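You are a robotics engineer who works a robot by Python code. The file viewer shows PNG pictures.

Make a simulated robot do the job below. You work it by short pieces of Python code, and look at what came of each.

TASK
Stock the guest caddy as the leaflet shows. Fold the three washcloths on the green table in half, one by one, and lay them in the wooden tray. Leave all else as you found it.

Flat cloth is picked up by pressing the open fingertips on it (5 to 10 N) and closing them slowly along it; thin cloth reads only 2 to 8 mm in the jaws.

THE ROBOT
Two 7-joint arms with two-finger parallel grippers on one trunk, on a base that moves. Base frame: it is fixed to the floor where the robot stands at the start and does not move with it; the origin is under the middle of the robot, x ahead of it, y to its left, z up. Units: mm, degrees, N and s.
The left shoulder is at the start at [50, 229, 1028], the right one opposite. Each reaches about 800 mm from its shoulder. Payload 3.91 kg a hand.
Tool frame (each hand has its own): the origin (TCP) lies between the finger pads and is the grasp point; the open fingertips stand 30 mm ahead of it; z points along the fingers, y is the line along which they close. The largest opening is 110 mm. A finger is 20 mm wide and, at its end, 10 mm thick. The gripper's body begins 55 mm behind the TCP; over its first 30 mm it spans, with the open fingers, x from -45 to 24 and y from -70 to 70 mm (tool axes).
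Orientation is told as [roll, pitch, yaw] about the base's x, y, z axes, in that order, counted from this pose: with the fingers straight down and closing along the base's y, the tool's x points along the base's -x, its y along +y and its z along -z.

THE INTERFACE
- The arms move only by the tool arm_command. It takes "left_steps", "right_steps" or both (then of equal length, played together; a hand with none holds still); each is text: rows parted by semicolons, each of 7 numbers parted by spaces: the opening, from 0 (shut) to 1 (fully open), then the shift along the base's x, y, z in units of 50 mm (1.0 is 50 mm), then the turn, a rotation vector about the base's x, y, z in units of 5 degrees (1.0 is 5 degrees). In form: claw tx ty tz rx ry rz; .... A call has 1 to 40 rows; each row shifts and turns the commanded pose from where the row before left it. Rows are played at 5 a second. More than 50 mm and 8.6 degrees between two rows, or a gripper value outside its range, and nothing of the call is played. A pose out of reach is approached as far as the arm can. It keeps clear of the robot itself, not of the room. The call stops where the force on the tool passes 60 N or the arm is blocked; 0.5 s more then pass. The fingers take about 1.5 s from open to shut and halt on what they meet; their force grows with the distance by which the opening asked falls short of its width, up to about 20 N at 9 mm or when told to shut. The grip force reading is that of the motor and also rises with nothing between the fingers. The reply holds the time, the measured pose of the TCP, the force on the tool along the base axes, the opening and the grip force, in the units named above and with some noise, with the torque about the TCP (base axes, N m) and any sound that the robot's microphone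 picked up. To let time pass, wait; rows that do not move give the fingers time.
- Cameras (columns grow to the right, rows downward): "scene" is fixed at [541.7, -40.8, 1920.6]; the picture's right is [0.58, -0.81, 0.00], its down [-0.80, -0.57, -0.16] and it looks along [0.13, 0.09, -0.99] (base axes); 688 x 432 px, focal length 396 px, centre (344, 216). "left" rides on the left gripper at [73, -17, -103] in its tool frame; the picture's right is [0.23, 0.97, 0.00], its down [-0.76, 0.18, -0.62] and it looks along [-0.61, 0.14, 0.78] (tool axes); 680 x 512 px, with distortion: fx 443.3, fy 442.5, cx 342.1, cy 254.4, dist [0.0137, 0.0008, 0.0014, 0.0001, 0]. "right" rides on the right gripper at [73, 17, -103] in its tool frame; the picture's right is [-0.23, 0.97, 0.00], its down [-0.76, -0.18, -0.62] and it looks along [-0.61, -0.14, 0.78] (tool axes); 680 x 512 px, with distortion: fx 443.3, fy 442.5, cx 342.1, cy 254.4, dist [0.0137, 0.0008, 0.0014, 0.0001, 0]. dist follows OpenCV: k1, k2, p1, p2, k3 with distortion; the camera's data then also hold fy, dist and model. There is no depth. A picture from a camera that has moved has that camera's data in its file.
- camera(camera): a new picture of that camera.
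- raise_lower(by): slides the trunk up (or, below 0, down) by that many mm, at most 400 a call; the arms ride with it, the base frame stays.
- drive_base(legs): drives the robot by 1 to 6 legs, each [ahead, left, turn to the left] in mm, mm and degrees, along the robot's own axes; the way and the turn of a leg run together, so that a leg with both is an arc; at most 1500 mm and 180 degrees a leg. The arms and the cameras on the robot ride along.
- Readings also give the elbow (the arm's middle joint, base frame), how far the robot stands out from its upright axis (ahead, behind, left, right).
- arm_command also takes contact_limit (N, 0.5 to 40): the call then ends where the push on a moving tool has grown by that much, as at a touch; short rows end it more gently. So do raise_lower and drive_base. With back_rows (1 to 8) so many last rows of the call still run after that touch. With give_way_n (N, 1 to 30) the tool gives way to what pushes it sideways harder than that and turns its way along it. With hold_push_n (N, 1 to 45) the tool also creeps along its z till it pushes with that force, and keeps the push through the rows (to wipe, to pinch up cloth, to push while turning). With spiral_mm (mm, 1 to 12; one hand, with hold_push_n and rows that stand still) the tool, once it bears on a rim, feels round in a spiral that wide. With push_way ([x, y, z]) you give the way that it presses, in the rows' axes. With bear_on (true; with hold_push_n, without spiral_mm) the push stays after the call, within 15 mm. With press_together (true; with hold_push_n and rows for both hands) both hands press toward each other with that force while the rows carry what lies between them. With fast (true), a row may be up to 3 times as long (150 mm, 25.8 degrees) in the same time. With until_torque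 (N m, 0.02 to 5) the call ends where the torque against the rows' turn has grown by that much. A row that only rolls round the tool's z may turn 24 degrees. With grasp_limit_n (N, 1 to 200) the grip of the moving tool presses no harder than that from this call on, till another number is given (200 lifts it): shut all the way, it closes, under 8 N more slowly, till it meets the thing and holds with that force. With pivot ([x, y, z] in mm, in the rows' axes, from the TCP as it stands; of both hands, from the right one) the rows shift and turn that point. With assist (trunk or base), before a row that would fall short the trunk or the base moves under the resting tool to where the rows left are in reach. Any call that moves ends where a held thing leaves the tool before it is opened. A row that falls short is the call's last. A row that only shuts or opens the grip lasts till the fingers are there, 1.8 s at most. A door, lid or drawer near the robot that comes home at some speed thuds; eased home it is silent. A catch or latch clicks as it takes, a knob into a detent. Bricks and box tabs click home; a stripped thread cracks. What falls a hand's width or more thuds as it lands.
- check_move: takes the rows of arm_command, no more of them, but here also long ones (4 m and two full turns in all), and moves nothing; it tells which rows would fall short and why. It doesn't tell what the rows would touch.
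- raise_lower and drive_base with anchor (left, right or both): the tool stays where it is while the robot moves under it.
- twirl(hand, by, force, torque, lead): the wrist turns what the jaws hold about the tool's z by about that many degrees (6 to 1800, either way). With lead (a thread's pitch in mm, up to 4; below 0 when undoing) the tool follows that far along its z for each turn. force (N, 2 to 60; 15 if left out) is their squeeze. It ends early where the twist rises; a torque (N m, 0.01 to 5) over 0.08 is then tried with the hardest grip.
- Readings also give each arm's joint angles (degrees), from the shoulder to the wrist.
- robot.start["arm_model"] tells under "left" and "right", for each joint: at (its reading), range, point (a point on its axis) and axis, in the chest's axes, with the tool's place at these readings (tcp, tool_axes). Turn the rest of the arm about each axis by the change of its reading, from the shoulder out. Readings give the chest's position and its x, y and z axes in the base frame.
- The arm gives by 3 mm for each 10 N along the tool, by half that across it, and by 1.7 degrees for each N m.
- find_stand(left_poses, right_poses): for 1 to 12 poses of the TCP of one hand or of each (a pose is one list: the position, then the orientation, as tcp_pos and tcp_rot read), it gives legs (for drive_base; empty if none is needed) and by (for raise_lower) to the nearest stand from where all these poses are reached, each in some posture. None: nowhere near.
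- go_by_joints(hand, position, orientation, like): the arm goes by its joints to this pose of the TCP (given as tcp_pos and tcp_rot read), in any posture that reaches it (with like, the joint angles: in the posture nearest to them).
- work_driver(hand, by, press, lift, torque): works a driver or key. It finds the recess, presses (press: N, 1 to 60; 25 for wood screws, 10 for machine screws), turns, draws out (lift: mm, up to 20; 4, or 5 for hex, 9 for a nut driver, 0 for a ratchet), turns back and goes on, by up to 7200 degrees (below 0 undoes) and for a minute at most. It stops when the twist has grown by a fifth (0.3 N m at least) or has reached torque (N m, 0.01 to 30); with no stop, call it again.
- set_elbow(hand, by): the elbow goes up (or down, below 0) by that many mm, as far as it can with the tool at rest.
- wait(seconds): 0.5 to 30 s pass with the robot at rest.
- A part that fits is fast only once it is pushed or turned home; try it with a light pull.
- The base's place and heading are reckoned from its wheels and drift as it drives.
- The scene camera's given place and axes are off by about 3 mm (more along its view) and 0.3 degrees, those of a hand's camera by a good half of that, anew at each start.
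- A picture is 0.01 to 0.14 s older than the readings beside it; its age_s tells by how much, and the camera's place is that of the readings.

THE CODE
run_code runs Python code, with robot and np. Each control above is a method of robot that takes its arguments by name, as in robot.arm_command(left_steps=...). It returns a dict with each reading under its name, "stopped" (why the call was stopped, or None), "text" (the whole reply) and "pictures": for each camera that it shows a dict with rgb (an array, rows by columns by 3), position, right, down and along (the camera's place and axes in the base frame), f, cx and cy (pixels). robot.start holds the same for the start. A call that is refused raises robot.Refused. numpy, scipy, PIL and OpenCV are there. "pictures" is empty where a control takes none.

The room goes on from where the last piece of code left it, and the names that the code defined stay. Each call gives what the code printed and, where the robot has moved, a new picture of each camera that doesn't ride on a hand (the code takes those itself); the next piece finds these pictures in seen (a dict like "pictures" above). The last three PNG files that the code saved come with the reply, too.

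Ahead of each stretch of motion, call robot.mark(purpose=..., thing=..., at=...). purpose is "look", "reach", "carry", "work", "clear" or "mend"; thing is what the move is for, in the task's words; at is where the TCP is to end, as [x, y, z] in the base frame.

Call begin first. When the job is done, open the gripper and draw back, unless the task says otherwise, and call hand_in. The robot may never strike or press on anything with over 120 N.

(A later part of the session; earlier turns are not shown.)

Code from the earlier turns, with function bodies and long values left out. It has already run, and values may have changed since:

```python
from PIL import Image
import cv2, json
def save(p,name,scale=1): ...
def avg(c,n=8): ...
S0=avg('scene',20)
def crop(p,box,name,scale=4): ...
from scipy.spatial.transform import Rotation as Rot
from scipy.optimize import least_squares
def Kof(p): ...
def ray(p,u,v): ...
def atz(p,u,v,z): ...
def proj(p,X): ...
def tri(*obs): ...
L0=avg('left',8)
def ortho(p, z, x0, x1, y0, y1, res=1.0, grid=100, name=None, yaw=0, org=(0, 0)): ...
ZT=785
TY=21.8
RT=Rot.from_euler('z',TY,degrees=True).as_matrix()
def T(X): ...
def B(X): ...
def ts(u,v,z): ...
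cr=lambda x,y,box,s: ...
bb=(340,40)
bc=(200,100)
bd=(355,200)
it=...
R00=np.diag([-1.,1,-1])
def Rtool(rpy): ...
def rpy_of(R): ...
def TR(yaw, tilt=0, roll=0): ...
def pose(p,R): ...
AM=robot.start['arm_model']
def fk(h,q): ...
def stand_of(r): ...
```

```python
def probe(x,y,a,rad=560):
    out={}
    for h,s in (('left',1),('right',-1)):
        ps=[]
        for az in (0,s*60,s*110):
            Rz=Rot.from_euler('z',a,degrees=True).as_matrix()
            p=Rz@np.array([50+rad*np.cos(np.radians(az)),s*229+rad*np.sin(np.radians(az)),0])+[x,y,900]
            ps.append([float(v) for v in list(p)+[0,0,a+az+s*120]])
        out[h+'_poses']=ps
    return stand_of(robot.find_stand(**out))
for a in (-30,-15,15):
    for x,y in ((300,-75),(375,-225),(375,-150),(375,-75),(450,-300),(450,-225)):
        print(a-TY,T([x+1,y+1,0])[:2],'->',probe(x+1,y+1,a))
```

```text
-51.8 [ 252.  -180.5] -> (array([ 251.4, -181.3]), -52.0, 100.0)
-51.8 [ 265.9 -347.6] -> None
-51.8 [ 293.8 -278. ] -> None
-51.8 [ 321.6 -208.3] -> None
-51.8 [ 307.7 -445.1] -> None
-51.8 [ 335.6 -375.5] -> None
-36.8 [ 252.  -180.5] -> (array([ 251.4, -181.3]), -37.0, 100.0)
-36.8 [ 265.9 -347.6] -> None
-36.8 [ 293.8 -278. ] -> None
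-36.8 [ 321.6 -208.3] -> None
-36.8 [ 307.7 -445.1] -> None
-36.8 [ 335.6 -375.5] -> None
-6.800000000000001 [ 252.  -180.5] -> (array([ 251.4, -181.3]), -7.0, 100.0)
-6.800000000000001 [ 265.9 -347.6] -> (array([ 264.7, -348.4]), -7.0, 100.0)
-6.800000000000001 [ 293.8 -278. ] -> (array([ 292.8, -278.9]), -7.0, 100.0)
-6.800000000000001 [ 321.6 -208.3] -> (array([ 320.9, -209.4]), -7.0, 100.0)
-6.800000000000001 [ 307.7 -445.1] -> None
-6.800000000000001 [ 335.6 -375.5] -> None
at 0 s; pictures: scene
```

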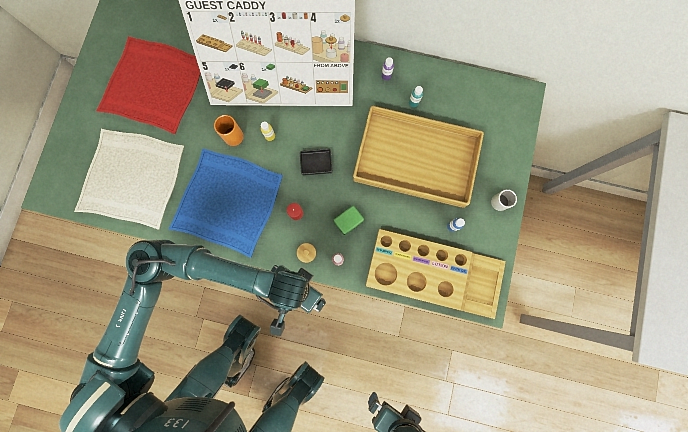

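```python
def probe(x,y,a,z,rad=560,hs=(('left',1),('right',-1))):
    out={}
    for h,s in hs:
        ps=[]
        for az in (0,s*60,s*110):
            Rz=Rot.from_euler('z',a,degrees=True).as_matrix()
            p=Rz@np.array([50+rad*np.cos(np.radians(az)),s*229+rad*np.sin(np.radians(az)),0])+[x,y,z]
            ps.append([float(v) for v in list(p)+[0,0,a+az+s*120]])
        out[h+'_poses']=ps
    return stand_of(robot.find_stand(**out))
for z in (850,750):
  for a in (-45,-30,0):
    for x,y in ((375,-225),(300,0),(375,-150),(300,75),(375,-75),(300,150)):
        print(z,round(a-TY),T([x+1,y+1,0])[:2],'->',probe(x+1,y+1,a,z))
```

```text
850 -67 [ 265.9 -347.6] -> None
850 -67 [ 279.8 -110.9] -> None
850 -67 [ 293.8 -278. ] -> None
850 -67 [307.7 -41.2] -> None
850 -67 [ 321.6 -208.3] -> None
850 -67 [335.6  28.4] -> None
850 -52 [ 265.9 -347.6] -> (array([ 264.7, -348.4]), -52.0, -100.0)
850 -52 [ 279.8 -110.9] -> None
850 -52 [ 293.8 -278. ] -> None
850 -52 [307.7 -41.2] -> None
850 -52 [ 321.6 -208.3] -> None
850 -52 [335.6  28.4] -> None
850 -22 [ 265.9 -347.6] -> (array([ 264.7, -348.4]), -22.0, 0.0)
850 -22 [ 279.8 -110.9] -> (array([ 279.5, -111.7]), -22.0, 0.0)
850 -22 [ 293.8 -278. ] -> None
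850 -22 [307.7 -41.2] -> None
850 -22 [ 321.6 -208.3] -> None
850 -22 [335.6  28.4] -> None
750 -67 [ 265.9 -347.6] -> None
750 -67 [ 279.8 -110.9] -> None
750 -67 [ 293.8 -278. ] -> None
750 -67 [307.7 -41.2] -> None
750 -67 [ 321.6 -208.3] -> None
750 -67 [335.6  28.4] -> None
750 -52 [ 265.9 -347.6] -> (array([ 264.7, -348.4]), -52.0, -100.0)
750 -52 [ 279.8 -110.9] -> None
750 -52 [ 293.8 -278. ] -> None
750 -52 [307.7 -41.2] -> None
750 -52 [ 321.6 -208.3] -> None
750 -52 [335.6  28.4] -> None
750 -22 [ 265.9 -347.6] -> (array([ 264.7, -348.4]), -22.0, -100.0)
750 -22 [ 279.8 -110.9] -> (array([ 279.5, -111.7]), -22.0, -100.0)
750 -22 [ 293.8 -278. ] -> None
750 -22 [307.7 -41.2] -> None
750 -22 [ 321.6 -208.3] -> None
750 -22 [335.6  28.4] -> None
at 0 s; pictures: scene
```

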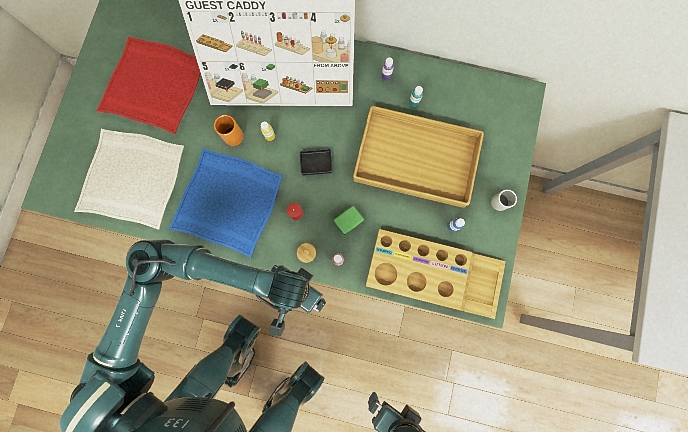

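```python
ST=dict(robot.start)
def upd(r):
    for k,v in r.items():
        if k not in('pictures','text'): ST[k]=v
    return r
D0=np.diag([1.,-1,-1])
def RA(az,tilt=0,roll=0):   # tool axes in table axes; az = side the camera is on, tilt = fingers lean toward az
    return Rot.from_euler('ZYX',[az,-tilt,roll],degrees=True).as_matrix()@D0
AZ={'left':180-TY,'right':180-TY}
def cur(h):
    p=T(ST[h+'_tcp_pos']); R=RT.T@Rtool(ST[h+'_tcp_rot'])
    a=Rot.from_matrix(R@D0).as_euler('ZYX',degrees=True)
    az=a[0]+360*np.round((AZ[h]-a[0])/360)
    return np.array([*p,az,-a[1],a[2]])
def base():
    x,y,a=ST['robot x, y, heading']; p=T([x,y,0]); return np.array([p[0],p[1],a-TY])
def show(h=None):
    for k in ([h] if h else ['left','right']):
        print(k,cur(k),'w',ST[k+'_gripper_width'],'gf',ST[k+'_grasp_force'],'F',T(ST[k+'_ft_force']),'q',ST[k+'_joint angles'],'elb',T(ST[k+'_elbow']))
    print('base',base(),'chest z',ST['chest position'][2],'t',ST['time_s'],'stopped',ST['stopped'])
def tcam(p):
    q=dict(p)
    for k in('position','right','down','along'): q[k]=T(p[k])
    return q
def shot(h,n=4):
    q=tcam(avg(h,n))
    if h!='scene': q['tcp']=cur(h); q['w']=ST[h+'_gripper_width']
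    return q
def mark(purpose,thing,p): robot.mark(purpose=purpose,thing=thing,at=[float(x) for x in B(p[:3])])
def leg_to(u,v,hd):
    b=base(); th=np.radians(hd-b[2]); c,s=np.cos(np.radians(b[2])),np.sin(np.radians(b[2]))
    d=np.array([c*(u-b[0])+s*(v-b[1]),-s*(u-b[0])+c*(v-b[1])])
    if abs(th)>1e-4:
        V=np.array([[np.sin(th),-(1-np.cos(th))],[1-np.cos(th),np.sin(th)]])/th; d=np.linalg.solve(V,d)
    return [float(d[0]),float(d[1]),float(np.degrees(th))]
ST0=tcam(S0); LT0=tcam(L0)
leg=leg_to(248,-140,-52); print(leg)
mark('reach','teal shampoo bottle',[556,-488,970])
r=upd(robot.drive_base(legs=[leg])); print(r['text'])
AZ['left']-=30; AZ['right']-=30
show()
L1=shot('left'); save(L1,'a.png',1.5)
```

```text
[284.882220628748, 36.53334519104742, -29.999999999999996]
time_s: 2.2
left_tcp_pos: [700.6, -239.2, 969.4]
left_tcp_rot: [-0.1, 0.0, -29.2]
left_ft_force: [-0.1, 0.0, 0.0]
left_wrist_torque: [0.01, -0.01, -0.01]
left_gripper_width: 110.0
left_grasp_force: 0.0
left_joint angles: [101.5, 15.9, -81.6, 84.4, -79.9, 102.2, -109.7]
left_elbow: [729.9, 53.0, 1092.1]
right_tcp_pos: [453.3, -483.3, 995.3]
right_tcp_rot: [0.2, 0.1, -28.6]
right_ft_force: [0.1, -0.2, -0.1]
right_wrist_torque: [0.03, 0.01, 0.0]
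right_gripper_width: 110.0
right_grasp_force: 0.0
right_joint angles: [-15.6, 125.5, 29.1, 114.9, -54.8, 84.1, -143.5]
right_elbow: [154.1, -508.9, 1205.0]
trunk travel left (down, up): [-248.0, 255.0]
robot x, y, heading: [282.2, -39.1, -29.0]
stands out: [510.0, 300.0, 360.0, 550.0]
chest position: [283.1, -36.5, 1028.3]
chest axes: [[0.8738, -0.4864, -0.0002], [0.4864, 0.8738, 0.0001], [0.0001, -0.0002, 1.0]]
left [ 561.7 -482.3  969.4  129.    -0.     0.1] w 110.0 gf 0.0 F [-0.1  0.   0. ] q [101.5, 15.9, -81.6, 84.4, -79.9, 102.2, -109.7] elb [ 697.4 -221.9 1092.1]
right [ 241.4 -617.1  995.3  129.6    0.1   -0.2] w 110.0 gf 0.0 F [ 0.  -0.2 -0.1] q [-15.6, 125.5, 29.1, 114.9, -54.8, 84.1, -143.5] elb [ -45.9 -529.7 1205. ]
base [ 247.5 -141.1  -50.8] chest z 1028.3 t 2.2 stopped None
at 2 s; pictures: scene, a.png
```

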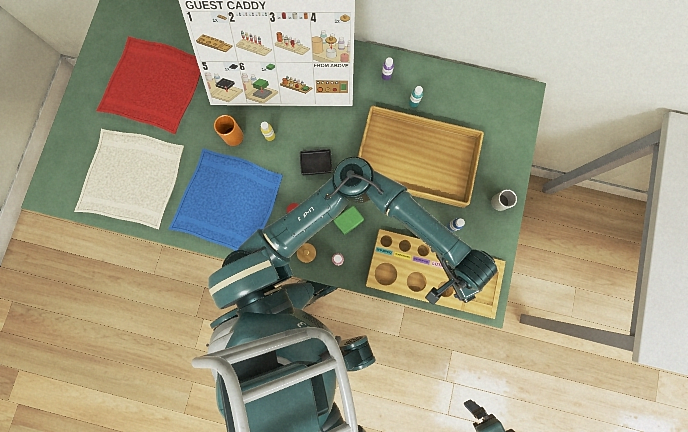

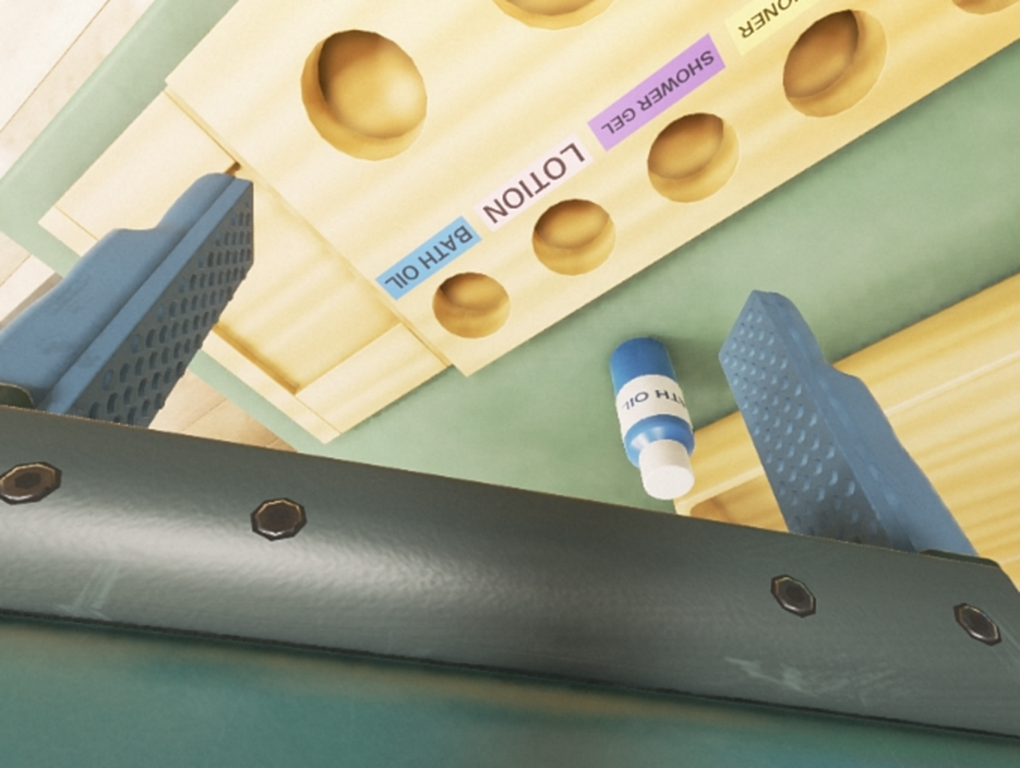

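```python
from scipy.ndimage import map_coordinates, gaussian_filter
def samp(img,uv):
    return np.stack([map_coordinates(img[...,c],[uv[...,1],uv[...,0]],order=1,mode='nearest') for c in range(3)],-1)
def edge_search(img,uv,n,w):
    t=np.arange(-w,w+.01,0.25)
    P=uv[:,None,:]+t[None,:,None]*n[:,None,:]
    g=np.linalg.norm(samp(img,P+0.6*n[:,None,:])-samp(img,P-0.6*n[:,None,:]),axis=-1)
    gw=g*np.exp(-0.5*(t/(1.2*w))**2)
    i=gw.argmax(1); 
    return uv+t[i][:,None]*n, g[np.arange(len(i)),i]
def circ(c,r,z,a): return np.stack([c[0]+r*np.cos(a),c[1]+r*np.sin(a),np.full(len(a),float(z))],1)
def fit_circle(p,c,r,z,ws=(6,3,2),arc=None,fixr=False,mask=None,gmin=4):
    img=gaussian_filter(p['rgb'],(0.6,0.6,0)); c=np.array(c[:2],float)
    a=np.radians(np.linspace(*(arc or (0,356)),90))
    for w in ws:
        uv=proj(p,circ(c,r,z,a)); tg=proj(p,circ(c,r,z,a+0.01))-uv; tg/=np.linalg.norm(tg,axis=1)[:,None]
        e,g=edge_search(img,uv,np.stack([tg[:,1],-tg[:,0]],1),w)
        ok=(g>gmin)&(e[:,0]>2)&(e[:,1]>2)&(e[:,0]<img.shape[1]-3)&(e[:,1]<img.shape[0]-3)
        if mask is not None: ok&=mask(e)
        e=e[ok]; X=np.array([atz(p,*x,z) for x in e])[:,:2]
        s=least_squares(lambda x:np.linalg.norm(X-x[:2],axis=1)-(r if fixr else x[2]),[*c,r],loss='soft_l1',f_scale=0.2)
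        c=s.x[:2]; r=r if fixr else s.x[2]
    p.setdefault('dbg',[]).append((e,proj(p,circ(c,r,z,np.linspace(0,6.28,80)))))
    return np.array([c[0],c[1],r,np.median(np.abs(s.fun)),len(e)])
def dbg(p,name,box=None,sc=2,lines=()):
    box=box or (0,0,p['rgb'].shape[1],p['rgb'].shape[0])
    im=Image.fromarray(np.clip(p['rgb'],0,255).astype(np.uint8)).crop(box); im=np.array(im.resize((int(im.width*sc),int(im.height*sc)),Image.BICUBIC))
    f=lambda uv:np.round(((np.array(uv)-box[:2]+0.5)*sc-0.5)*16).astype(np.int32)
    for e,l in p.get('dbg',[]):
        if l is not None: cv2.polylines(im,[f(l)],False,(255,0,0),1,cv2.LINE_AA,4)
        for x in f(e) if len(e) else []: cv2.circle(im,tuple(int(k) for k in x),16,(0,0,255),-1,cv2.LINE_AA,4)
    for l in lines: cv2.polylines(im,[f(proj(p,l))],False,(255,0,255),1,cv2.LINE_AA,4)
    p['dbg']=[]; Image.fromarray(im).save(name)
np.set_printoptions(precision=2,suppress=True)
pix=dict(h5=(471,305),h4=(573,237),h3=(693,157),h2=(834,62),H3=(364,94))
for z in (805,815,825):
    L1['dbg']=[]
    res={k:fit_circle(L1,atz(L1,x/1.5,y/1.5,z),(21 if k[0]=='H' else 16.5)*(1072-z)/257,z,ws=(4,2,1.5)) for k,(x,y) in pix.items()}
    print(z,res, np.linalg.norm(res['h2'][:2]-res['h5'][:2])/3)
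dbg(L1,'a.png',(150,0,680,340),2.5)
SH={}
for k,c,r in [('h1',(621.7,-327.3),16.5),('h2',(621,-380),16.5),('h3',(621,-433.8),16.5),('h4',(621,-486.7),16.5),('h5',(620,-540),16.5),('H1',(532,-346),31),('H2',(532,-433),27),('H3',(532,-515),22)]:
    SH[k]=fit_circle(ST0,c,r,815,ws=(1.5,1,1)); print(k,SH[k])
```

```text
805 {'h5': array([ 623.17, -556.39,   18.18,    0.01,   90.  ]), 'h4': array([ 623.85, -498.42,   18.18,    0.03,   90.  ]), 'h3': array([ 624.52, -440.56,   18.21,    0.12,   90.  ]), 'h2': array([ 625.22, -382.63,   18.24,    0.1 ,   90.  ]), 'H3': array([ 526.55, -528.52,   23.78,    0.08,   90.  ])} 57.926406509958014
815 {'h5': array([ 618.7 , -551.94,   17.5 ,    0.01,   90.  ]), 'h4': array([ 619.35, -496.13,   17.5 ,    0.03,   90.  ]), 'h3': array([ 619.99, -440.44,   17.53,    0.11,   90.  ]), 'h2': array([ 620.67, -384.67,   17.56,    0.09,   90.  ]), 'H3': array([ 525.69, -525.11,   22.89,    0.09,   90.  ])} 55.757861100001065
825 {'h5': array([ 614.22, -547.48,   16.82,    0.01,   90.  ]), 'h4': array([ 614.85, -493.84,   16.82,    0.03,   90.  ]), 'h3': array([ 615.46, -440.31,   16.84,    0.11,   90.  ]), 'h2': array([ 616.11, -386.72,   16.87,    0.09,   90.  ]), 'H3': array([ 524.83, -521.69,   22.  ,    0.08,   90.  ])} 53.589914580244006
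h1 [ 621.02 -327.46   16.      0.02   90.  ]
h2 [ 620.82 -380.43   16.34    0.03   90.  ]
h3 [ 620.69 -433.63   16.06    0.06   90.  ]
h4 [ 619.98 -486.9    16.07    0.14   90.  ]
h5 [ 620.02 -540.19   16.37    0.07   90.  ]
H1 [ 532.37 -346.27   30.99    0.06   90.  ]
H2 [ 531.82 -433.03   27.03    0.04   90.  ]
H3 [ 531.26 -514.65   21.53    0.04   90.  ]
at 2 s; pictures: a.png
```

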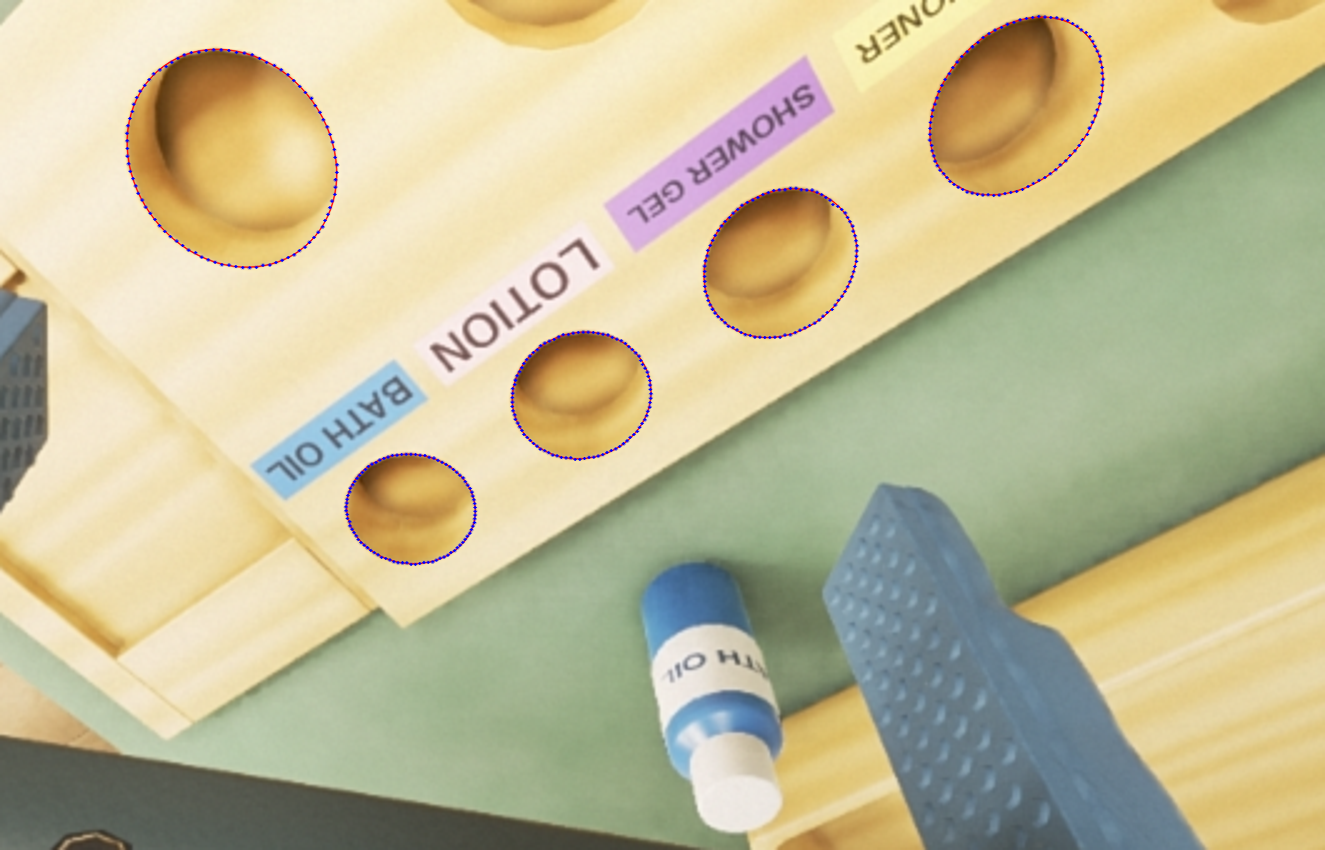

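```python
ZC=830
HH={k:fit_circle(L1,atz(L1,x/1.5,y/1.5,ZC),21.5 if k[0]=='H' else 16.5,ZC,ws=(4,2,1.5)) for k,(x,y) in pix.items()}
for k in SH: SH[k]=fit_circle(ST0,atz(ST0,*proj(ST0,[*SH[k][:2],815])[0],ZC),SH[k][2],ZC,ws=(1.5,1,1))
def rigid(A,Bp):
    A=np.array(A);Bp=np.array(Bp);a=A.mean(0);b=Bp.mean(0);H=(A-a).T@(Bp-b)
    th=np.arctan2(H[0,1]-H[1,0],H[0,0]+H[1,1]);R=np.array([[np.cos(th),-np.sin(th)],[np.sin(th),np.cos(th)]])
    return R,b-R@a,np.degrees(th),(A@R.T+b-R@a)-Bp
R2,t2,th,res=rigid([SH[k][:2] for k in HH],[HH[k][:2] for k in HH]); print(th,res,HH,SH)
def shifted(p,R2,t2):
    q=dict(p); R=np.eye(3); R[:2,:2]=R2
    for k in('position','right','down','along'): q[k]=R@p[k]
    q['position']=q['position']+[*t2,0]; q['dbg']=[]; return q
SA=shifted(ST0,R2,t2)
print('cap',tri((SA,*cr(602,910,bb,5)),(L1,*cr(740,803,(150,0),2.5))))
L1['dbg']=[]
for z in (880,890,900):
    print(z,fit_circle(L1,atz(L1,*cr(740,803,(150,0),2.5),z),10,z,ws=(3,2,1.5),arc=(-150,50)))
for z in (790,800,810):
    print(z,fit_circle(L1,atz(L1,*cr(690,600,(150,0),2.5),z),15,z,ws=(4,2,1.5),arc=(90,250)))
dbg(L1,'a.png',(380,200,500,350),6)
crop(S0,(435,205,480,245),'b.png',16)
```

```text
-0.2644565393553837 [[ 0.12 -0.17]
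 [-0.34 -0.08]
 [ 0.1   0.02]
 [-0.15 -0.06]
 [ 0.28  0.28]] {'h5': array([ 611.99, -545.25,   16.48,    0.01,   90.  ]), 'h4': array([ 612.6 , -492.7 ,   16.49,    0.03,   90.  ]), 'h3': array([ 613.2 , -440.25,   16.5 ,    0.01,   90.  ]), 'h2': array([ 613.82, -387.75,   16.53,    0.09,   90.  ]), 'H3': array([ 524.42, -520.  ,   21.56,    0.09,   90.  ])} {'h1': array([ 619.14, -326.26,   15.75,    0.03,   90.  ]), 'h2': array([ 619.02, -378.56,   16.16,    0.05,   90.  ]), 'h3': array([ 618.88, -430.99,   15.84,    0.06,   90.  ]), 'h4': array([ 618.09, -483.54,   15.84,    0.59,   90.  ]), 'h5': array([ 618.18, -536.18,   16.19,    0.06,   90.  ]), 'H1': array([ 531.77, -344.78,   30.6 ,    0.08,   90.  ]), 'H2': array([ 531.19, -430.37,   26.64,    0.04,   90.  ]), 'H3': array([ 530.65, -510.89,   21.23,    0.06,   90.  ])}
cap (array([ 703.81, -511.55,  882.27]), [0.6, 0.6])
880 [ 706.39 -513.18   10.75    0.18   89.  ]
890 [ 695.78 -509.21   10.23    0.17   90.  ]
900 [ 685.22 -505.25    9.68    0.17   90.  ]
790 [ 710.66 -514.69   15.7     0.02   90.  ]
800 [ 703.44 -511.96   15.25    0.02   90.  ]
810 [ 697.68 -508.65   16.2     0.2    90.  ]
at 2 s; pictures: a.png, b.png
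```

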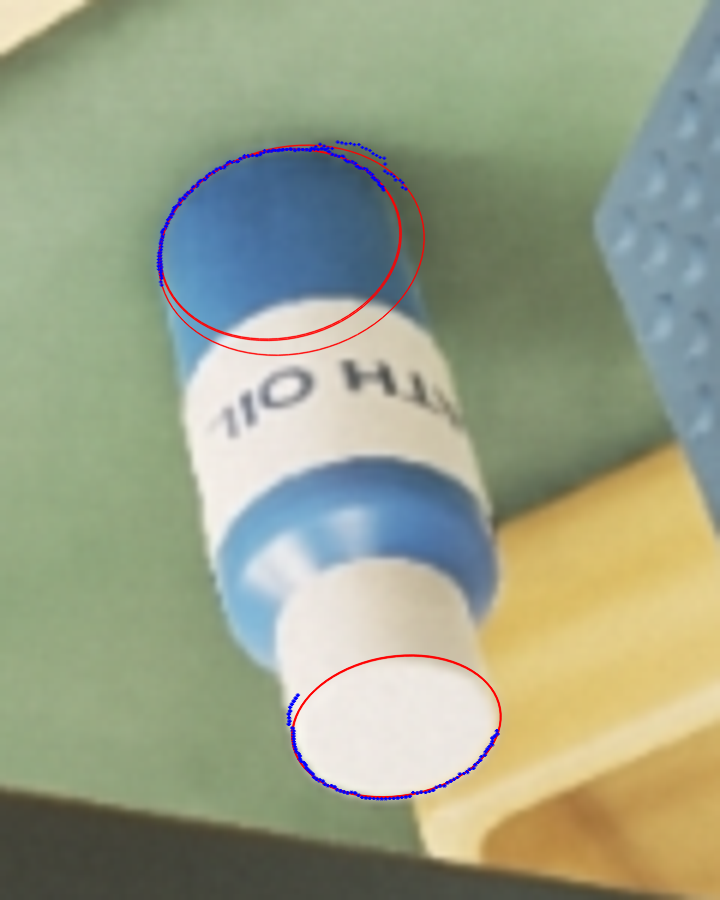

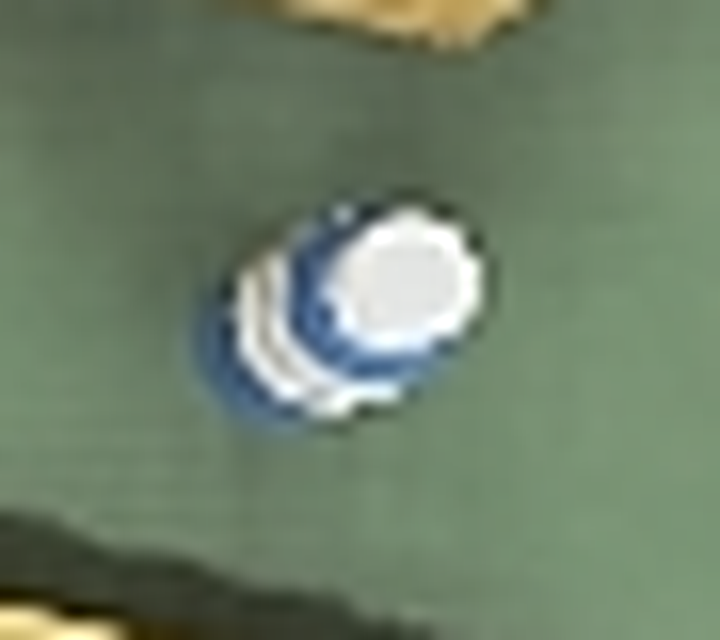

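```python
ZT=800; ZB=882
POS={k:atz(SA,*it[k][0],ZB) for k in('teal','purple','yellow','pink','blue')}; print(POS)
GR={'left':1.0,'right':1.0}
def plan(wl,vmax=42,wmax=8.0,smooth=3,n=None):
    # wl: array of waypoints, k x (7*hands): u v z az tilt roll grip; returns sampled poses (first = start)
    W=np.array(wl,float); H=W.shape[1]//7; seg=[]
    vm=np.broadcast_to(vmax,len(W)-1)
    for j,(a,b) in enumerate(zip(W[:-1],W[1:])):
        d=(b-a).reshape(H,7)
        seg.append(max(max(np.linalg.norm(x[:3])/vm[j],np.linalg.norm(x[3:6])/wmax*(1.02)) for x in d)+1e-3)
    s=np.r_[0,np.cumsum(seg)]; L=s[-1]
    n=n or int(np.ceil(L+smooth-1e-6)); n=max(n,1)
    tt=np.linspace(0,L+smooth,n+1); o=np.linspace(-smooth,0,41)
    return np.array([[np.interp(t+o,s,W[:,j]).mean() for j in range(W.shape[1])] for t in tt])
def rows_of(P):
    out=[]
    for a,b in zip(P[:-1],P[1:]):
        d=B(b[:3]-a[:3])/50; w=B(Rot.from_matrix(RA(*b[3:6])@RA(*a[3:6]).T).as_rotvec(degrees=True))/5
        out.append('%.4f '%np.clip(b[6],0,1)+' '.join('%.4f'%x for x in [*d,*w]))
    return out
def fill(h,wps):
    W=[np.r_[cur(h),GR[h]]]
    for w in wps:
        w=list(w)+[None]*(7-len(w)); W.append(np.array([W[-1][i] if x is None else x for i,x in enumerate(w)],float))
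    return np.array(W)
def go(left=None,right=None,check=False,vmax=42,wmax=8.0,smooth=2,n=None,hold=0,quiet=False,**kw):
    hs=[(h,w) for h,w in(('left',left),('right',right)) if w is not None]
    P=plan(np.hstack([fill(h,w) for h,w in hs]),vmax,wmax,smooth,n)
    if hold: P=np.vstack([P]+[P[-1:]]*hold)
    a={h+'_steps':'; '.join(rows_of(P[:,7*i:7*i+7])) for i,(h,w) in enumerate(hs)}
    c=robot.check_move(**a)
    if check: print(len(P)-1,'rows',c['text']); return c
    r=upd(robot.arm_command(**a,**kw))
    for i,(h,w) in enumerate(hs): GR[h]=P[-1,7*i+6]; AZ[h]=P[-1,7*i+3]
    if not quiet:
        for h,w in hs: show(h)
    for l in r['text'].split('\n'):
        if ':' not in l or l.split(':')[0] not in robot.start: print('  >',l)
    return r
def back(g,d):
    g=np.array(g,float).copy(); g[:3]-=RA(*g[3:6])[:,2]*d; return g
def bottle_grasp(c,az,tilt):
    off=15*np.tan(np.radians(tilt))
    return np.array([c[0]-off*np.cos(np.radians(az)),c[1]-off*np.sin(np.radians(az)),ZT+63,az,tilt,0])
g=bottle_grasp(POS['teal'],335,25); pre=back(g,70); print(g,pre)
w=[[850,-370,985,275,12,0,0.7],[*pre,0.55]]
c=go(left=w,check=True); print(c.keys())
c=go(left=w+[[*g,0.55]],check=True)
```

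```text
{'teal': array([1046.  , -327.75,  882.  ]), 'purple': array([1111.29, -227.78,  882.  ]), 'yellow': array([843.4 ,  65.34, 882.  ]), 'pink': array([ 533.73, -218.11,  882.  ]), 'blue': array([ 703.94, -511.01,  882.  ])}
[1039.66 -324.8   863.    335.     25.      0.  ] [1012.85 -312.29  926.44  335.     25.      0.  ]
29 rows every row is in reach
dict_keys(['stopped', 'text', 'every row is in reach', 'pictures'])
31 rows every row is in reach
at 2 s; pictures: scene
```

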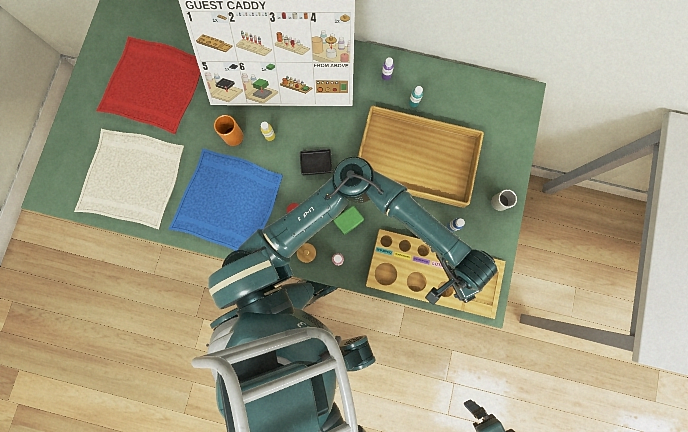

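```python
def safe_go(**k):
    kk={a:b for a,b in k.items() if a in('left','right','vmax','wmax','smooth','n')}
    import io,contextlib
    with contextlib.redirect_stdout(io.StringIO()): c=go(check=True,**kk)
    if 'every row is in reach' not in c['text']: raise RuntimeError(c['text'])
    return go(**k)
mark('reach','teal shampoo bottle',g)
safe_go(left=w)
L2=shot('left'); save(L2,'a.png',1.5)
```

```text
left [1013.51 -313.08  926.2   334.9    24.9    -0.2 ] w 60.1 gf 0.0 F [-0.41  0.06 -0.3 ] q [100.9, 53.8, -95.1, 61.2, -99.7, 75.4, 34.1] elb [ 767.59  -35.82 1064.1 ]
base [ 248.98 -137.93  -50.8 ] chest z 1027.8 t 8.5 stopped None
  > left joints allow a turn about the tool's z of: [200.0, -140.0]
at 9 s; pictures: scene, a.png
```

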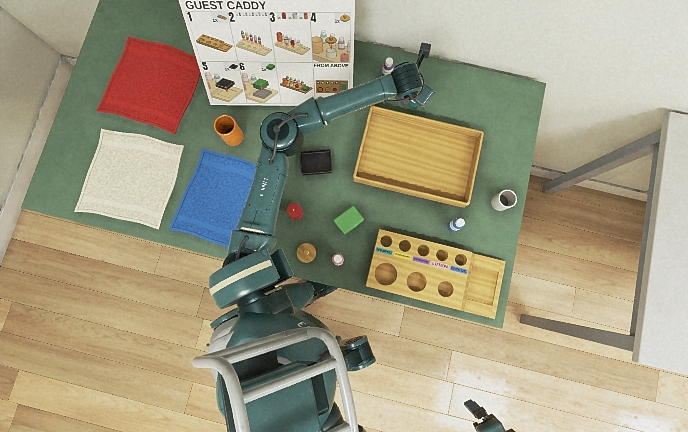

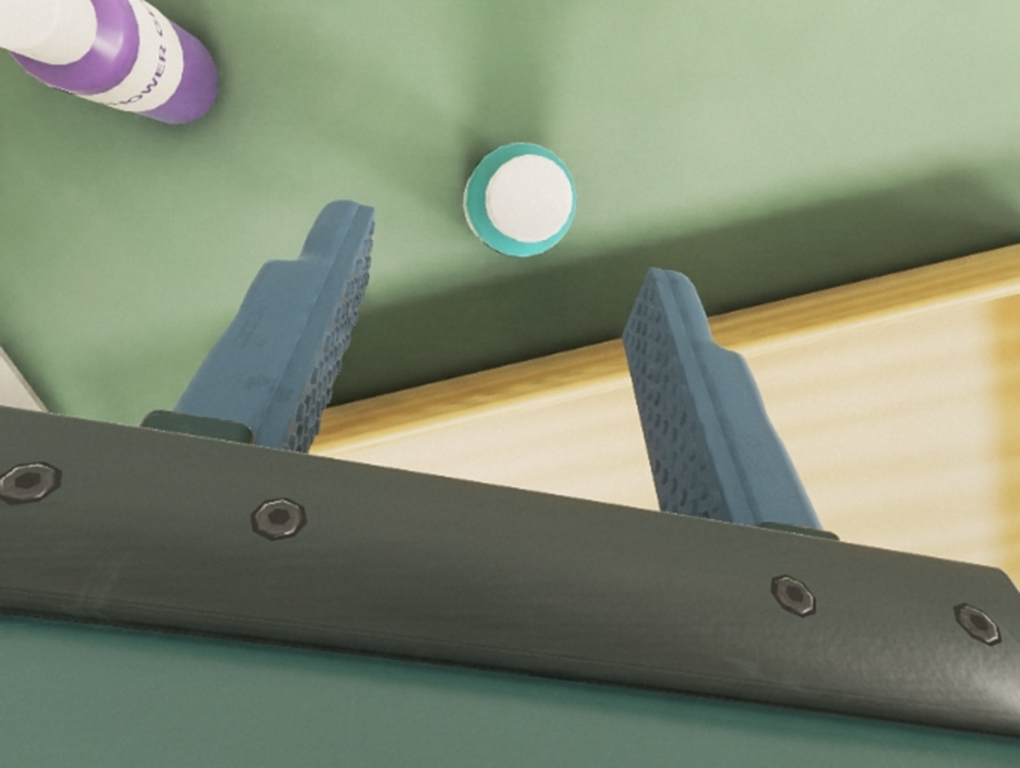

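```python
def tool2w(p,X):
    t=p['tcp']; return np.atleast_2d(X)@RA(*t[3:6]).T+t[:3]
def w2tool(p,X):
    t=p['tcp']; return (np.atleast_2d(X)-t[:3])@RA(*t[3:6])
def fingers(p):
    w=p['w']/2
    return [tool2w(p,[[10,s*w,0],[10,s*w,30],[-10,s*w,30],[-10,s*w,0]]) for s in(1,-1)]
c1=fit_circle(L2,atz(L2,528/1.5,198/1.5,ZB),10.6,ZB,ws=(3,2,1.5)); print(c1)
c2=fit_circle(L2,c1,15.2,855,ws=(4,2,1.5)); print(c2)
c3=fit_circle(L2,POS['purple'],15.2,ZT,ws=(8,4,2),arc=(190,340)); print('purple',c3)
dbg(L2,'a.png',(0,0,500,300),2.8,fingers(L2))
print(w2tool(L2,L2['position']))
```

```text
[1040.15 -328.61   10.53    0.1    90.  ]
[1040.14 -328.8    15.43    0.24   90.  ]
purple [1110.07 -236.38    7.99    0.31   75.  ]
[[  72.76  -16.29 -102.22]]
at 9 s; pictures: a.png
```

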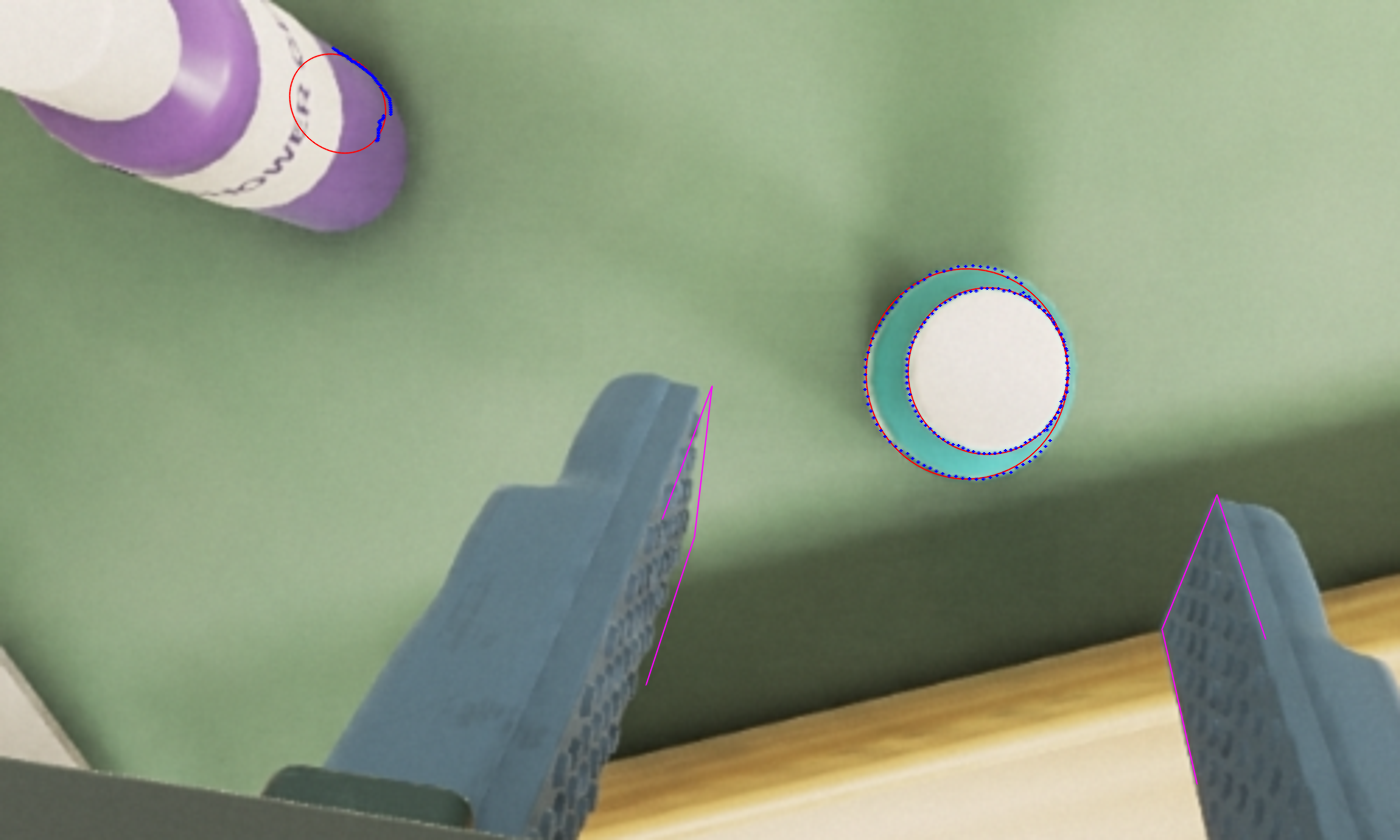

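```python
def grip(h,val,limit=None,extra=0):
    kw={} if limit is None else dict(grasp_limit_n=limit)
    r=upd(robot.arm_command(**{h+'_steps':'; '.join(['%.3f 0 0 0 0 0 0'%val]*(1+extra))},**kw)); GR[h]=val; show(h); return r
POS['teal']=np.array([1040.1,-328.5,ZB])
g=bottle_grasp(POS['teal'],335,25)
safe_go(left=[[*back(g,35),0.48],[*g,0.42]],vmax=25)
grip('left',0,10)
L3=shot('left'); save(L3,'a.png',1.5)
```

```text
left [1033.38 -324.79  862.7   335.1    25.1     0.  ] w 47.2 gf 0.2 F [-0.15  0.17 -0.1 ] q [93.3, 49.8, -95.3, 53.1, -99.6, 67.4, 32.0] elb [ 768.65  -59.83 1038.1 ]
base [ 248.98 -137.93  -50.8 ] chest z 1027.8 t 10.5 stopped None
  > left joints allow a turn about the tool's z of: [200.0, -140.0]
left [1033.27 -325.07  862.9   335.2    25.1    -0.1 ] w 29.4 gf 8.7 F [-0.09  0.04  0.  ] q [93.3, 49.8, -95.2, 53.1, -99.6, 67.4, 32.0] elb [ 768.65  -59.83 1038.1 ]
base [ 248.98 -137.93  -50.8 ] chest z 1027.8 t 11.9 stopped None
at 12 s; pictures: scene, a.png
```

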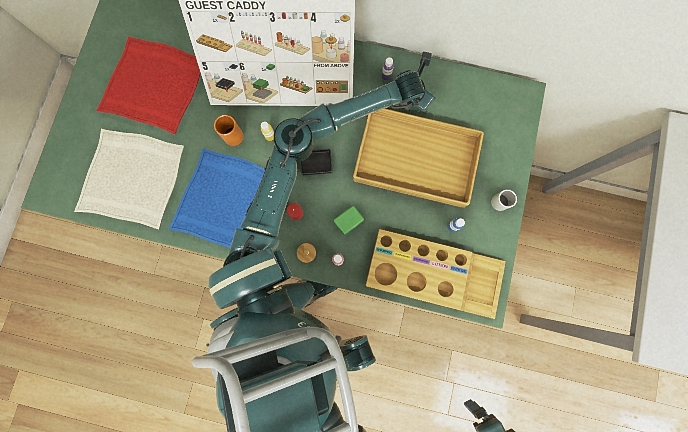

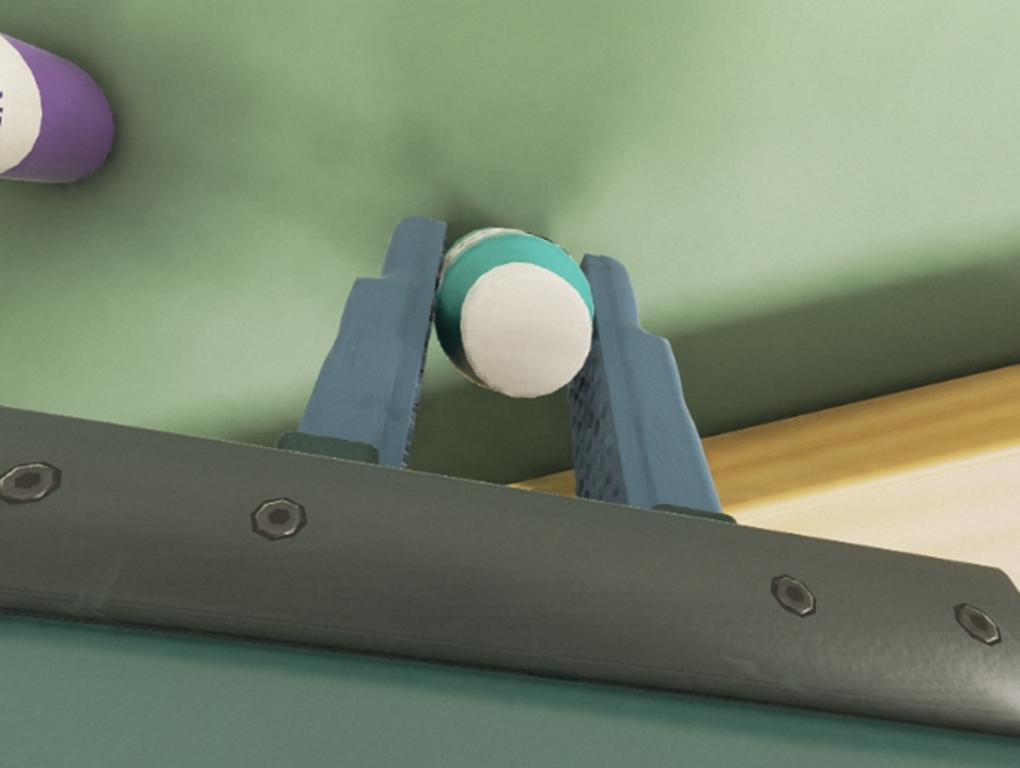

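```python
c1=fit_circle(L3,atz(L3,526/1.5,330/1.5,ZB),10.6,ZB,ws=(4,2,1.5)); print(c1)
L3['dbg']=[]
HELD={}
def hold_at(p,h,c,zbase):
    HELD[h]=dict(base=w2tool(p,[c[0],c[1],zbase])[0],axis=RA(*p['tcp'][3:6]).T@[0,0,1.]); print(HELD[h])
hold_at(L3,'left',c1,ZT)
def tcp_for(h,xyz,az,tilt=0,roll=0):
    return np.array([*(np.array(xyz,float)-RA(az,tilt,roll)@HELD[h]['base']),az,tilt,roll])
CAD={k:R2@SH[k][:2]+t2 for k in SH}
for k in HH: CAD[k]=HH[k][:2].copy()
CAD['h1']=CAD['h2']+(CAD['h2']-CAD['h5'])/3
CR=dict(h1=16.5,h2=16.5,h3=16.5,h4=16.5,h5=16.5,H1=31,H2=27,H3=21.5)
print(CAD)
hov=tcp_for('left',[*CAD['h1'],ZC+14],345,25); print(hov)
c=cur('left')
mark('carry','teal shampoo bottle',tcp_for('left',[*CAD['h1'],808],345,25))
safe_go(left=[[c[0]-8,c[1]+3,c[2]+85],[hov[0]+60,hov[1],c[2]+90,345],[*hov]])
L4=shot('left'); save(L4,'a.png',1.5)
```

```text
[1040.38 -327.69   10.75    0.18   90.  ]
{'base': array([-19.85,  -0.71,  60.16]), 'axis': array([ 0.42,  0.  , -0.91])}
{'h1': array([ 614.43, -335.25]), 'h2': array([ 613.82, -387.75]), 'h3': array([ 613.2 , -440.25]), 'h4': array([ 612.6, -492.7]), 'h5': array([ 611.99, -545.25]), 'H1': array([ 526.59, -353.62]), 'H2': array([ 525.61, -439.21]), 'H3': array([ 524.42, -520.  ])}
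[ 607.07 -334.01  906.91  345.     25.      0.  ]
left [ 607.08 -334.26  907.4   344.6    24.9     0.5 ] w 29.4 gf 9.3 F [-0.15  0.17 -0.6 ] q [106.2, 38.5, -95.1, 129.9, -97.0, 100.7, 124.9] elb [ 751.14 -111.96 1096.8 ]
base [ 248.98 -137.93  -50.8 ] chest z 1027.6 t 15.4 stopped None
  > left joints allow a turn about the tool's z of: [290.0, -50.0]
at 15 s; pictures: scene, a.png
```

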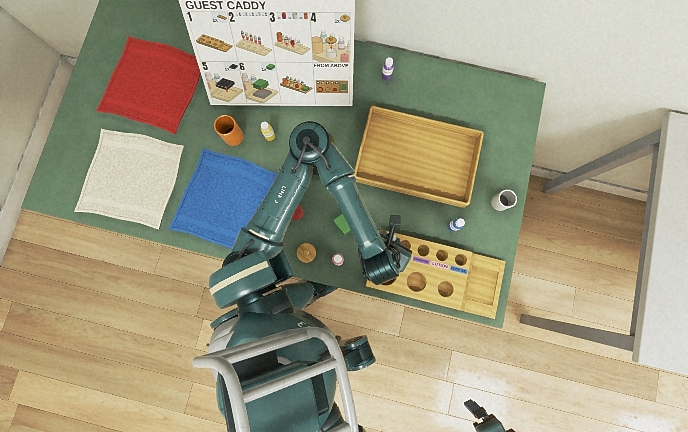

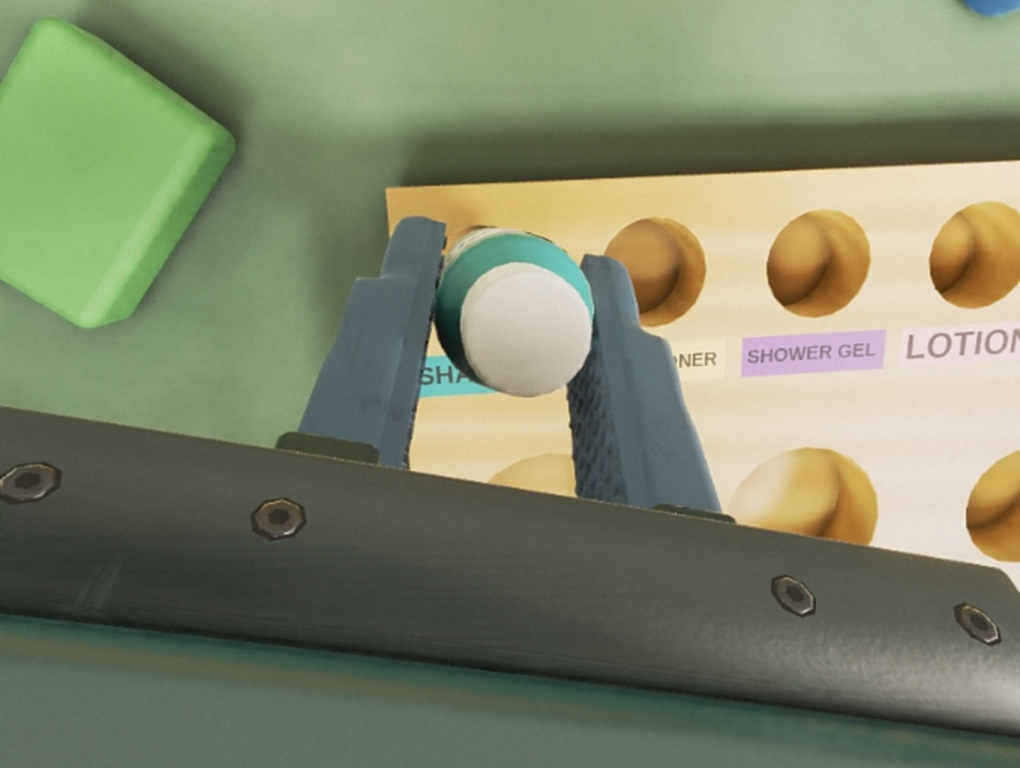

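```python
def fith(p,k,c=None,z=None,**kw):
    kw.setdefault('ws',(8,4,2,1.5))
    return fit_circle(p,CAD[k] if c is None else c,CR[k],z or ZC,**kw)
a3=fith(L4,'h3',atz(L4,818/1.5,263/1.5,ZC),ws=(4,2,1.5)); a2=fith(L4,'h2',atz(L4,652/1.5,271/1.5,ZC),ws=(4,2,1.5),mask=lambda e:(e[:,0]>428)|(e[:,1]<165))
a4=fith(L4,'h4',atz(L4,980/1.5,254/1.5,ZC),ws=(4,2,1.5))
print(a2,a3,a4, a2[:2]-a3[:2],a3[:2]-a4[:2])
h1=a2[:2]+(a2[:2]-a4[:2])/2; print('h1',h1,CAD['h1'])
print('bottle base',tool2w(L4,HELD['left']['base']),'cam',L4['position'])
dbg(L4,'a.png',(240,90,680,300),3,[circ(h1,16.5,ZC,np.linspace(0,6.3,60))])
```

```text
[ 612.71 -385.22   16.59    0.08   62.  ] [ 612.06 -437.81   16.6     0.02   90.  ] [ 611.35 -490.59   16.63    0.1    68.  ] [ 0.64 52.59] [ 0.71 52.77]
h1 [ 613.38 -332.54] [ 614.43 -335.25]
bottle base [[ 614.47 -335.01  844.48]] cam [ 633.47 -325.64 1030.9 ]
at 15 s; pictures: a.png
```

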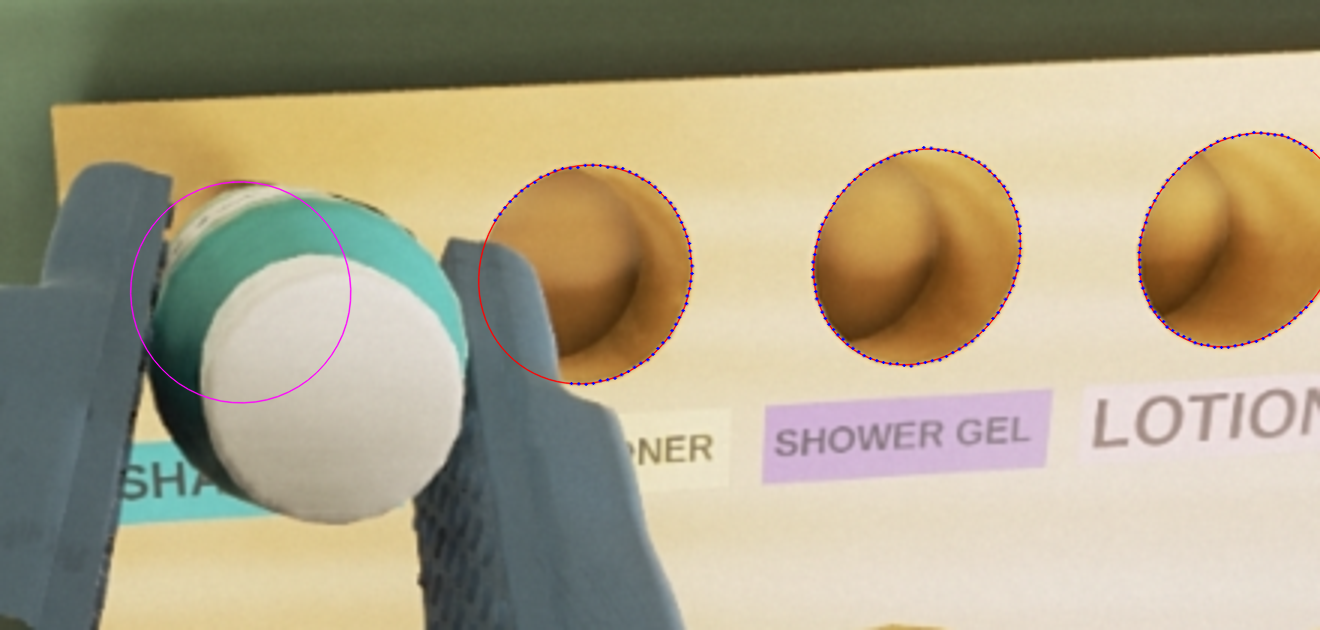

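```python
def cam_in_tool(p):
    R=RA(*p['tcp'][3:6]); return R.T@(p['position']-p['tcp'][:3]), R.T@np.array([p['right'],p['down'],p['along']]).T
LT0['tcp']=np.r_[T(robot.start['left_tcp_pos']),0,0,0]; 
def ang_of(R,near):
    a=Rot.from_matrix(R@D0).as_euler('ZYX',degrees=True); return np.array([a[0]+360*np.round((near-a[0])/360),-a[1],a[2]])
LT0['tcp'][3:]=ang_of(RT.T@Rtool(robot.start['left_tcp_rot']),180)
cs=[cam_in_tool(p) for p in (LT0,L1,L3)]
for c_ in cs+[cam_in_tool(L4)]: print(c_[0],np.round(c_[1].T.ravel()*1000))
CT={'left':(np.array([73.,-17,-103]),Rot.from_matrix([c_[1] for c_ in cs]).mean().as_matrix())}
M=np.diag([1.,-1,1]); CT['right']=(M@CT['left'][0], M@CT['left'][1]@np.diag([-1.,1,1]))
def tcp_from_cam(h,q):
    R=Rot.from_matrix(np.array([q['right'],q['down'],q['along']]).T@CT[h][1].T).as_matrix()
    return np.r_[q['position']-R@CT[h][0],ang_of(R,AZ[h])]
print(tcp_from_cam('left',L4),L4['tcp'],tcp_from_cam('left',L3),L3['tcp'])
r=robot.camera(camera='left'); print(r.keys())
for z in (803,806,809,812): print(z,fit_circle(L4,a3,16.5,z,ws=(4,2),arc=(200,300),fixr=True))
L4['dbg']=[]
```

```text
[  72.07  -17.78 -102.54] [ 228.  974.    0. -760.  179. -624. -608.  142.  781.]
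[  71.57  -17.04 -102.77] [ 228.  974.    1. -760.  179. -624. -608.  141.  781.]
[  72.83  -16.23 -102.29] [ 228.  974.   -1. -762.  178. -622. -606.  142.  783.]
[  73.    -16.21 -102.13] [ 228.  974.   -1. -761.  178. -624. -607.  143.  782.]
[ 607.21 -335.25  906.62  344.62   24.91    0.43] [ 607.08 -334.26  907.4   344.6    24.9     0.5 ] [1033.26 -325.98  862.15  335.17   25.21   -0.14] [1033.27 -325.07  862.9   335.2    25.1    -0.1 ]
dict_keys(['stopped', 'text', 'taken', 'pictures'])
803 [ 610.35 -437.78   16.5     0.33   90.  ]
806 [ 611.75 -438.03   16.5     0.11   90.  ]
809 [ 613.31 -437.83   16.5     0.29   90.  ]
812 [ 611.96 -437.16   16.5     0.13   90.  ]
at 15 s; pictures: none, as the robot has not moved
```

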